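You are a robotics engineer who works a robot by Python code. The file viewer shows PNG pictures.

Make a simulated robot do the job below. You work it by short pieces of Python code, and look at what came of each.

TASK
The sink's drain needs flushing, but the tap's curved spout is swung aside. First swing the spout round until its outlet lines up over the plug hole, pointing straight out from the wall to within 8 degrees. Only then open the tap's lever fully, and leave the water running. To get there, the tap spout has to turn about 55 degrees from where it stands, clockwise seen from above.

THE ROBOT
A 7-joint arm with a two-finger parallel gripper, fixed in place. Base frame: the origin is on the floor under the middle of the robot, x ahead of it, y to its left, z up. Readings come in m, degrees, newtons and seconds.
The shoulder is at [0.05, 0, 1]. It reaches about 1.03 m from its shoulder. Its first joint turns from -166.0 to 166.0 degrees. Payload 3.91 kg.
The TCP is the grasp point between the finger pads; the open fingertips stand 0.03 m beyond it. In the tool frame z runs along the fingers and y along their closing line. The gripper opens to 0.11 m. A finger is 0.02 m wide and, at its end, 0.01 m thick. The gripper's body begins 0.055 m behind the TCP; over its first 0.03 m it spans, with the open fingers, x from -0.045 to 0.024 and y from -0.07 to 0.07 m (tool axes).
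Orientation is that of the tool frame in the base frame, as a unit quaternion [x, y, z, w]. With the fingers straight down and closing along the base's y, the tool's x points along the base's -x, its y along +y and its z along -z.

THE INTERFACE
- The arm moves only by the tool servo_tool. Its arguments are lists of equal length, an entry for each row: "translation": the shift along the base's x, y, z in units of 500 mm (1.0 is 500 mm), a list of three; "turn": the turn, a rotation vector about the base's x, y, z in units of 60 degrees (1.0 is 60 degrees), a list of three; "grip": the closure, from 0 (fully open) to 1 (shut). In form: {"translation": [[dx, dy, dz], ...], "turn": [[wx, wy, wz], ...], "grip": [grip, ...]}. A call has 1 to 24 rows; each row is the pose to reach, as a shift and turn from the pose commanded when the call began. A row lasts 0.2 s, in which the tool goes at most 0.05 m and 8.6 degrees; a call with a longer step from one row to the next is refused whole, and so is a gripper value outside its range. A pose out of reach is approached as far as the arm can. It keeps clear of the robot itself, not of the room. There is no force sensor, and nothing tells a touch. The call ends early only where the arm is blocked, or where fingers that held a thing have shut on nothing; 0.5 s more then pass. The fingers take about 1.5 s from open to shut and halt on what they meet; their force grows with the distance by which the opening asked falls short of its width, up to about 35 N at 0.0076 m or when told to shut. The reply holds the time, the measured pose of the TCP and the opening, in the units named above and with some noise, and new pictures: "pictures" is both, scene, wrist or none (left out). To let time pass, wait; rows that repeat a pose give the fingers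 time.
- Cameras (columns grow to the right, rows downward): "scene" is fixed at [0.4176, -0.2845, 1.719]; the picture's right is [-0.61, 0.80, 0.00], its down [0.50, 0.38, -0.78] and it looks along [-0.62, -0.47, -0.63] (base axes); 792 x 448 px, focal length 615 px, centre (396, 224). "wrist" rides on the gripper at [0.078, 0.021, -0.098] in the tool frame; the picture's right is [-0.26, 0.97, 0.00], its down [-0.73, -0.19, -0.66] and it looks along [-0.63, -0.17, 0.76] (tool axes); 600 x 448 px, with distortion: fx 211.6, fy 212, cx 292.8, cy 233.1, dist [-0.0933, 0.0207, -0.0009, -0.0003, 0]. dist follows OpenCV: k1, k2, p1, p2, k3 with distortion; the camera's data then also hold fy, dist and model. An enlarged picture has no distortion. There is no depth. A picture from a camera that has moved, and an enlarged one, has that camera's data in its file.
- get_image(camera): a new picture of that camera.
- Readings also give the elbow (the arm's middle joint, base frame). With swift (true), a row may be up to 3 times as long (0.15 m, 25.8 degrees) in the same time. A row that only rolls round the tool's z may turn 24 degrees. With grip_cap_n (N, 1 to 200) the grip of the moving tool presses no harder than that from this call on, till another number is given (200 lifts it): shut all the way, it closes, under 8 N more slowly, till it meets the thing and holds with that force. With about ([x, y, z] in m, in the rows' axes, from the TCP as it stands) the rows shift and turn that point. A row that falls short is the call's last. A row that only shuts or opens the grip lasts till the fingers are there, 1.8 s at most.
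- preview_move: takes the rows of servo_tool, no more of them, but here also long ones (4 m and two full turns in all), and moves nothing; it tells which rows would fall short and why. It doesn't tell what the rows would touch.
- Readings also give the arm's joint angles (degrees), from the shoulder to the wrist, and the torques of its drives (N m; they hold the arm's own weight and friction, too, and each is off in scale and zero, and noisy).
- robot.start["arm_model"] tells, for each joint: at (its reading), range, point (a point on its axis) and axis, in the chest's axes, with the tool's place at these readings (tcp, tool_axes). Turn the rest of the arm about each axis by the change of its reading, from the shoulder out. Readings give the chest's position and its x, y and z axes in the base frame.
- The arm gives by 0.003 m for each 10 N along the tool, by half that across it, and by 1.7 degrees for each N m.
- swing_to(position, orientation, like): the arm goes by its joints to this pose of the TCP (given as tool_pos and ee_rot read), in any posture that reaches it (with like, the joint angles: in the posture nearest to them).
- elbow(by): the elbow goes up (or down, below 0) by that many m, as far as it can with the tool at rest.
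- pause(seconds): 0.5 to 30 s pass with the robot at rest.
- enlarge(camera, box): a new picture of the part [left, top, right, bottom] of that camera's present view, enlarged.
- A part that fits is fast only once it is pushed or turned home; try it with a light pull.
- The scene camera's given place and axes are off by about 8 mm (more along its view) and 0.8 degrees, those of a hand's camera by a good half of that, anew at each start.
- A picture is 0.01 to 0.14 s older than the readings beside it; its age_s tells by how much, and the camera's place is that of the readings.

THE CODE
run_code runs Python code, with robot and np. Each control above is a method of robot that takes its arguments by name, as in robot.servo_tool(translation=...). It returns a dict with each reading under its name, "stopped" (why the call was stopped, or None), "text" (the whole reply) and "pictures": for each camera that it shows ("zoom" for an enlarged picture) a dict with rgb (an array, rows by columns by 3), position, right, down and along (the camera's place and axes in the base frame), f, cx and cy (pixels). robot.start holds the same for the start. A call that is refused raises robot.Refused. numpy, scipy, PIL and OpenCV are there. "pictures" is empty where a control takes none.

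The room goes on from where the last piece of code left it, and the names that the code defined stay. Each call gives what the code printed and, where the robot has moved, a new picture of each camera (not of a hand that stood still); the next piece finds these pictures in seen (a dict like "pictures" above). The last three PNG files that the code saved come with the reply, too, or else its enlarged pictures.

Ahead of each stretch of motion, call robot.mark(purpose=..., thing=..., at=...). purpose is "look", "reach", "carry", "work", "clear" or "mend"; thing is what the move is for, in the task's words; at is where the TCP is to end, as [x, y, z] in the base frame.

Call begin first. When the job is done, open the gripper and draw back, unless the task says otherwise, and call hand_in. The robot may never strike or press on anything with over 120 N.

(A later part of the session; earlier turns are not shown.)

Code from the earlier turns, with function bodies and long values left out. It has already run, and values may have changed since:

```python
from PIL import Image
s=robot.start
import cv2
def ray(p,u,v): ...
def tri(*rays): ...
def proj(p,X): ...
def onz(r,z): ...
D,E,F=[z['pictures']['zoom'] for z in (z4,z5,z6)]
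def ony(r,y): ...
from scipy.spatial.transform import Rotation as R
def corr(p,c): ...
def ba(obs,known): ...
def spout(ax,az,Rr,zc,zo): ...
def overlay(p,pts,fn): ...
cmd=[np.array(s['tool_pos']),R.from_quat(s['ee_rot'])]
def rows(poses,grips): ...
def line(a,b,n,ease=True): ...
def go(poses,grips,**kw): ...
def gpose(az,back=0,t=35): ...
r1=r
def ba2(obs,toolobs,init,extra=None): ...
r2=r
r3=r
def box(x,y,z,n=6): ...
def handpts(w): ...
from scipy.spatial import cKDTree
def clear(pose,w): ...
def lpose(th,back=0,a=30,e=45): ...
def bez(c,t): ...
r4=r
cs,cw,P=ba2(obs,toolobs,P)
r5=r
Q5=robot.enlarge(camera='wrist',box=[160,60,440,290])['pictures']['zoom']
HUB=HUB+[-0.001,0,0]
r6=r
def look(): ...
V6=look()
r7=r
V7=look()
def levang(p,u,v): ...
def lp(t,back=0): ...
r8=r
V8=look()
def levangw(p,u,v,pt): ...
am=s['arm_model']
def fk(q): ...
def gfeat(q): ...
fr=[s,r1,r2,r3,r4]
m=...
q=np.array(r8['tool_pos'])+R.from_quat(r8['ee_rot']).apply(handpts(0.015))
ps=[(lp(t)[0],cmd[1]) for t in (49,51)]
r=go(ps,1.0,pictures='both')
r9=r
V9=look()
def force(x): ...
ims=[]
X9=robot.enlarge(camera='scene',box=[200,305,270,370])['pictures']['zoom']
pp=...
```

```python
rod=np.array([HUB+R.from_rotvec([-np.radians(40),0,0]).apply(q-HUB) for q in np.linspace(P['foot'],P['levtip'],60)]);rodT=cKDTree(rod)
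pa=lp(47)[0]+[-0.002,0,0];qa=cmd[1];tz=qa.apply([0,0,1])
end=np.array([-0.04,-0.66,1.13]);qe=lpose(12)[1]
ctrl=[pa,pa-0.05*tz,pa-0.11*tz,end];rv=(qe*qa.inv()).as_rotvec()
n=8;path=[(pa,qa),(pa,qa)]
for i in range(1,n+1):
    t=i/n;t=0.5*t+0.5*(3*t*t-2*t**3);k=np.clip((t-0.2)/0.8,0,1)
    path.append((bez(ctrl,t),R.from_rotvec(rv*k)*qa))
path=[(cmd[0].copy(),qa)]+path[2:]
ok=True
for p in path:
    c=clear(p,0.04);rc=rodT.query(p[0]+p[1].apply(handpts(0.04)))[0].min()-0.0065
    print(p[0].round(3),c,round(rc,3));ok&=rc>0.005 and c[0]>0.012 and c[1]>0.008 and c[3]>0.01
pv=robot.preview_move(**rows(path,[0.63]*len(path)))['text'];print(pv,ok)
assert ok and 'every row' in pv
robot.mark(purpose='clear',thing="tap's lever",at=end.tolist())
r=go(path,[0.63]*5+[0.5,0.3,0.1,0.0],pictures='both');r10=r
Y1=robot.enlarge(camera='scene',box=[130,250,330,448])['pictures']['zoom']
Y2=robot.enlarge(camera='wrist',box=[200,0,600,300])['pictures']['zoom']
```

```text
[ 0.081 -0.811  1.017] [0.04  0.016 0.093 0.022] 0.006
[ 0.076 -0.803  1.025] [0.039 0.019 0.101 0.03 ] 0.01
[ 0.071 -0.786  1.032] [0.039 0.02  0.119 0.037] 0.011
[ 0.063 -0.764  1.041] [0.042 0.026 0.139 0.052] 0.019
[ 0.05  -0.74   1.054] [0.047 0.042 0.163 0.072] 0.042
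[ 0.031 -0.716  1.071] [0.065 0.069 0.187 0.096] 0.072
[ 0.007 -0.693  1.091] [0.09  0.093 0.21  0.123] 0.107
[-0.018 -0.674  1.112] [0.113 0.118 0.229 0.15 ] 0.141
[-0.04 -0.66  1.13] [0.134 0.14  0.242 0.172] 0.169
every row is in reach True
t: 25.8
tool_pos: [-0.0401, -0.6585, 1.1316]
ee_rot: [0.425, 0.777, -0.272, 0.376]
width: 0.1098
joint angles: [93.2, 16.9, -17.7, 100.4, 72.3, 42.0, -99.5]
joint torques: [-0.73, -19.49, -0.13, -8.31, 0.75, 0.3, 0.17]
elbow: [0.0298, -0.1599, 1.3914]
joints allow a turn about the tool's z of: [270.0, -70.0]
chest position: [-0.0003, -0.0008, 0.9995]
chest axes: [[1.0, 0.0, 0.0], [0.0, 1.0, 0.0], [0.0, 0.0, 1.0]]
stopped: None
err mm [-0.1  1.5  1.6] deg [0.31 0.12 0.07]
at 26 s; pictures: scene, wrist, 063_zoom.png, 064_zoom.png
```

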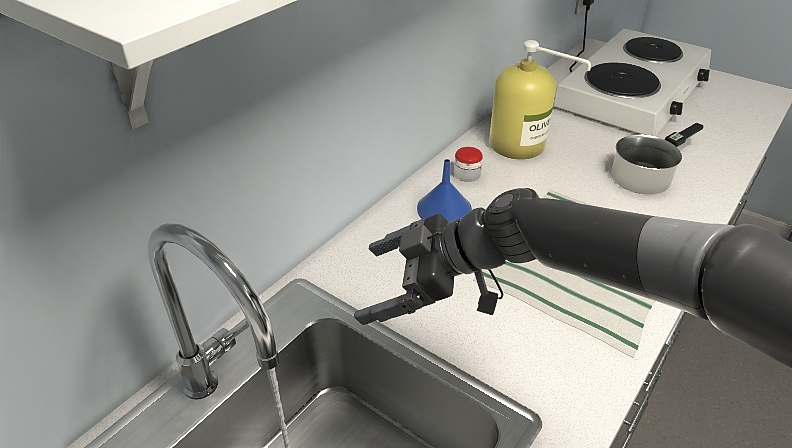

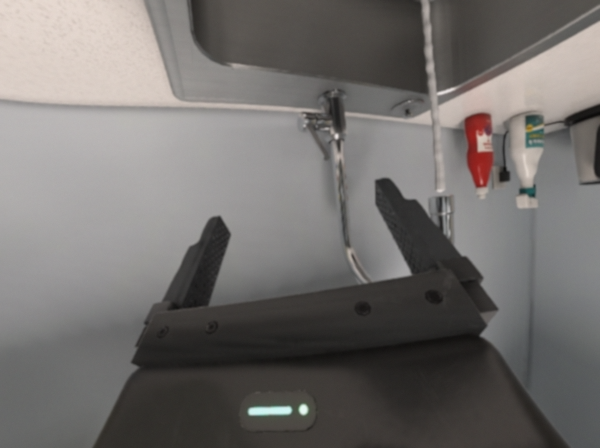

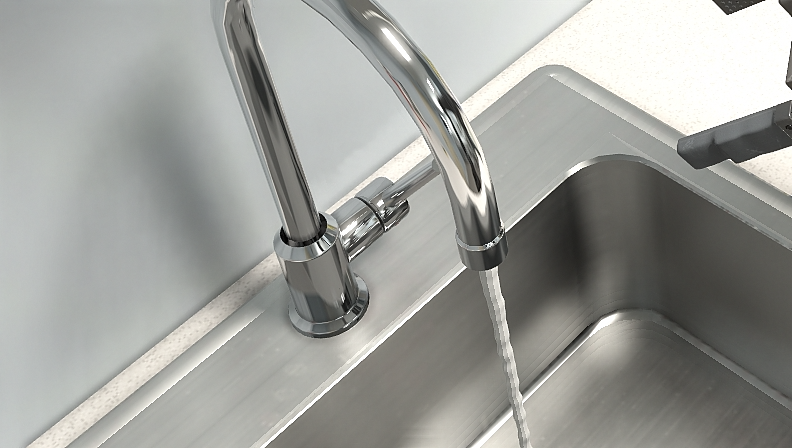

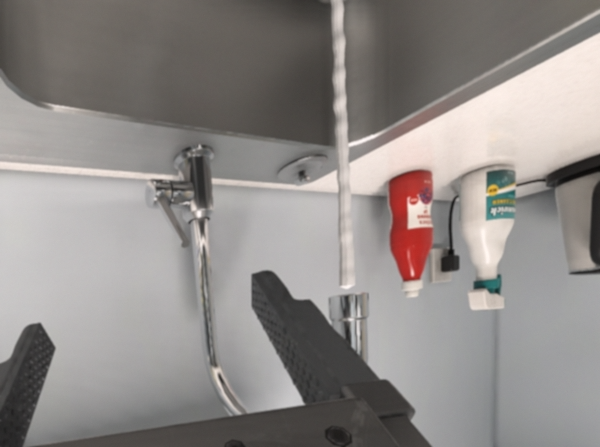

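```python
X10=robot.enlarge(camera='scene',box=[200,305,270,370])['pictures']['zoom']
Image.fromarray(np.hstack([X9['rgb'][40:340,220:580],X10['rgb'][40:340,220:580]])).resize((1440,600)).save('a.png')
print('lever',levangw(Y2,186,243,'levtip'))
X,e=tri(ray(corr(Y1,cs),481,236),ray(corr(Y2,cw),349,317));d=X-P['collar'];print(X,e,np.degrees(np.arctan2(d[1],d[0])))
o,dd=ray(corr(D,cw),346,231);print('drain if on sink centre line',o+dd*(0.148-o[0])/dd[0])
```

```text
lever (39.75, 0.7)
[ 0.1452 -0.6858  1.1362] [0.0012, 0.0012] 90.28990991557299
drain if on sink centre line [ 0.148      -0.67545983  0.74152743]
at 26 s; pictures: a.png
```

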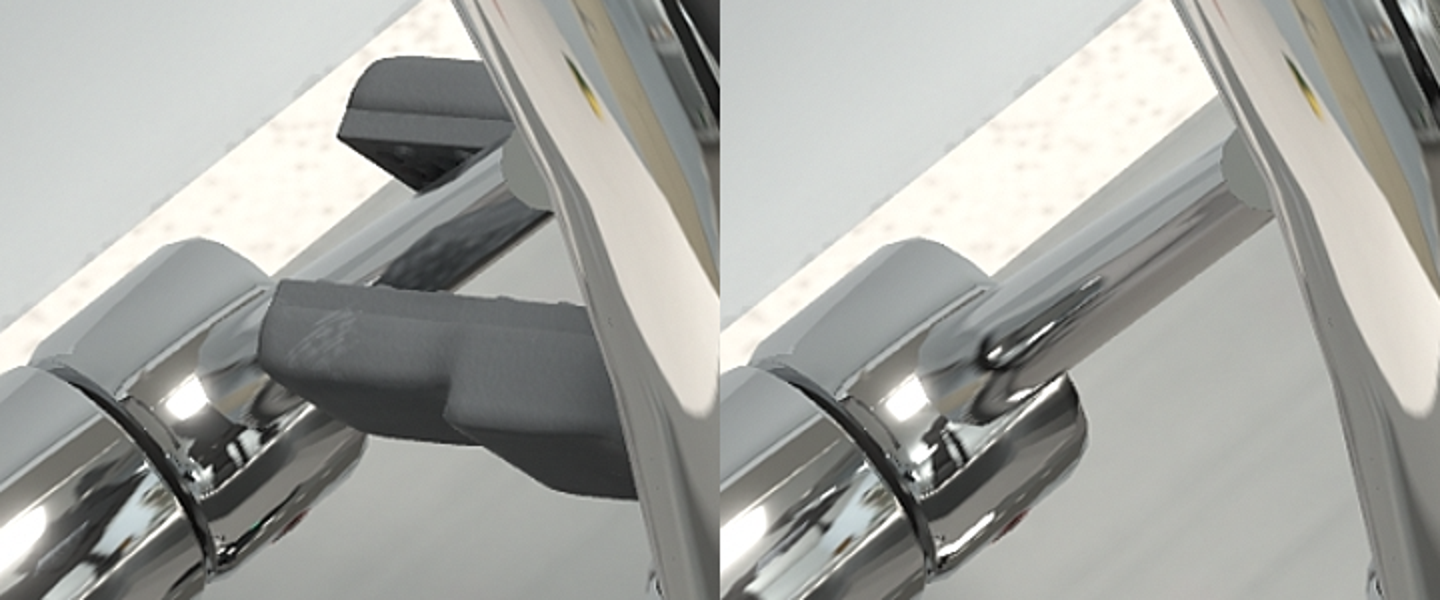

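Request:
hand_in()

```text
Handed in.
```

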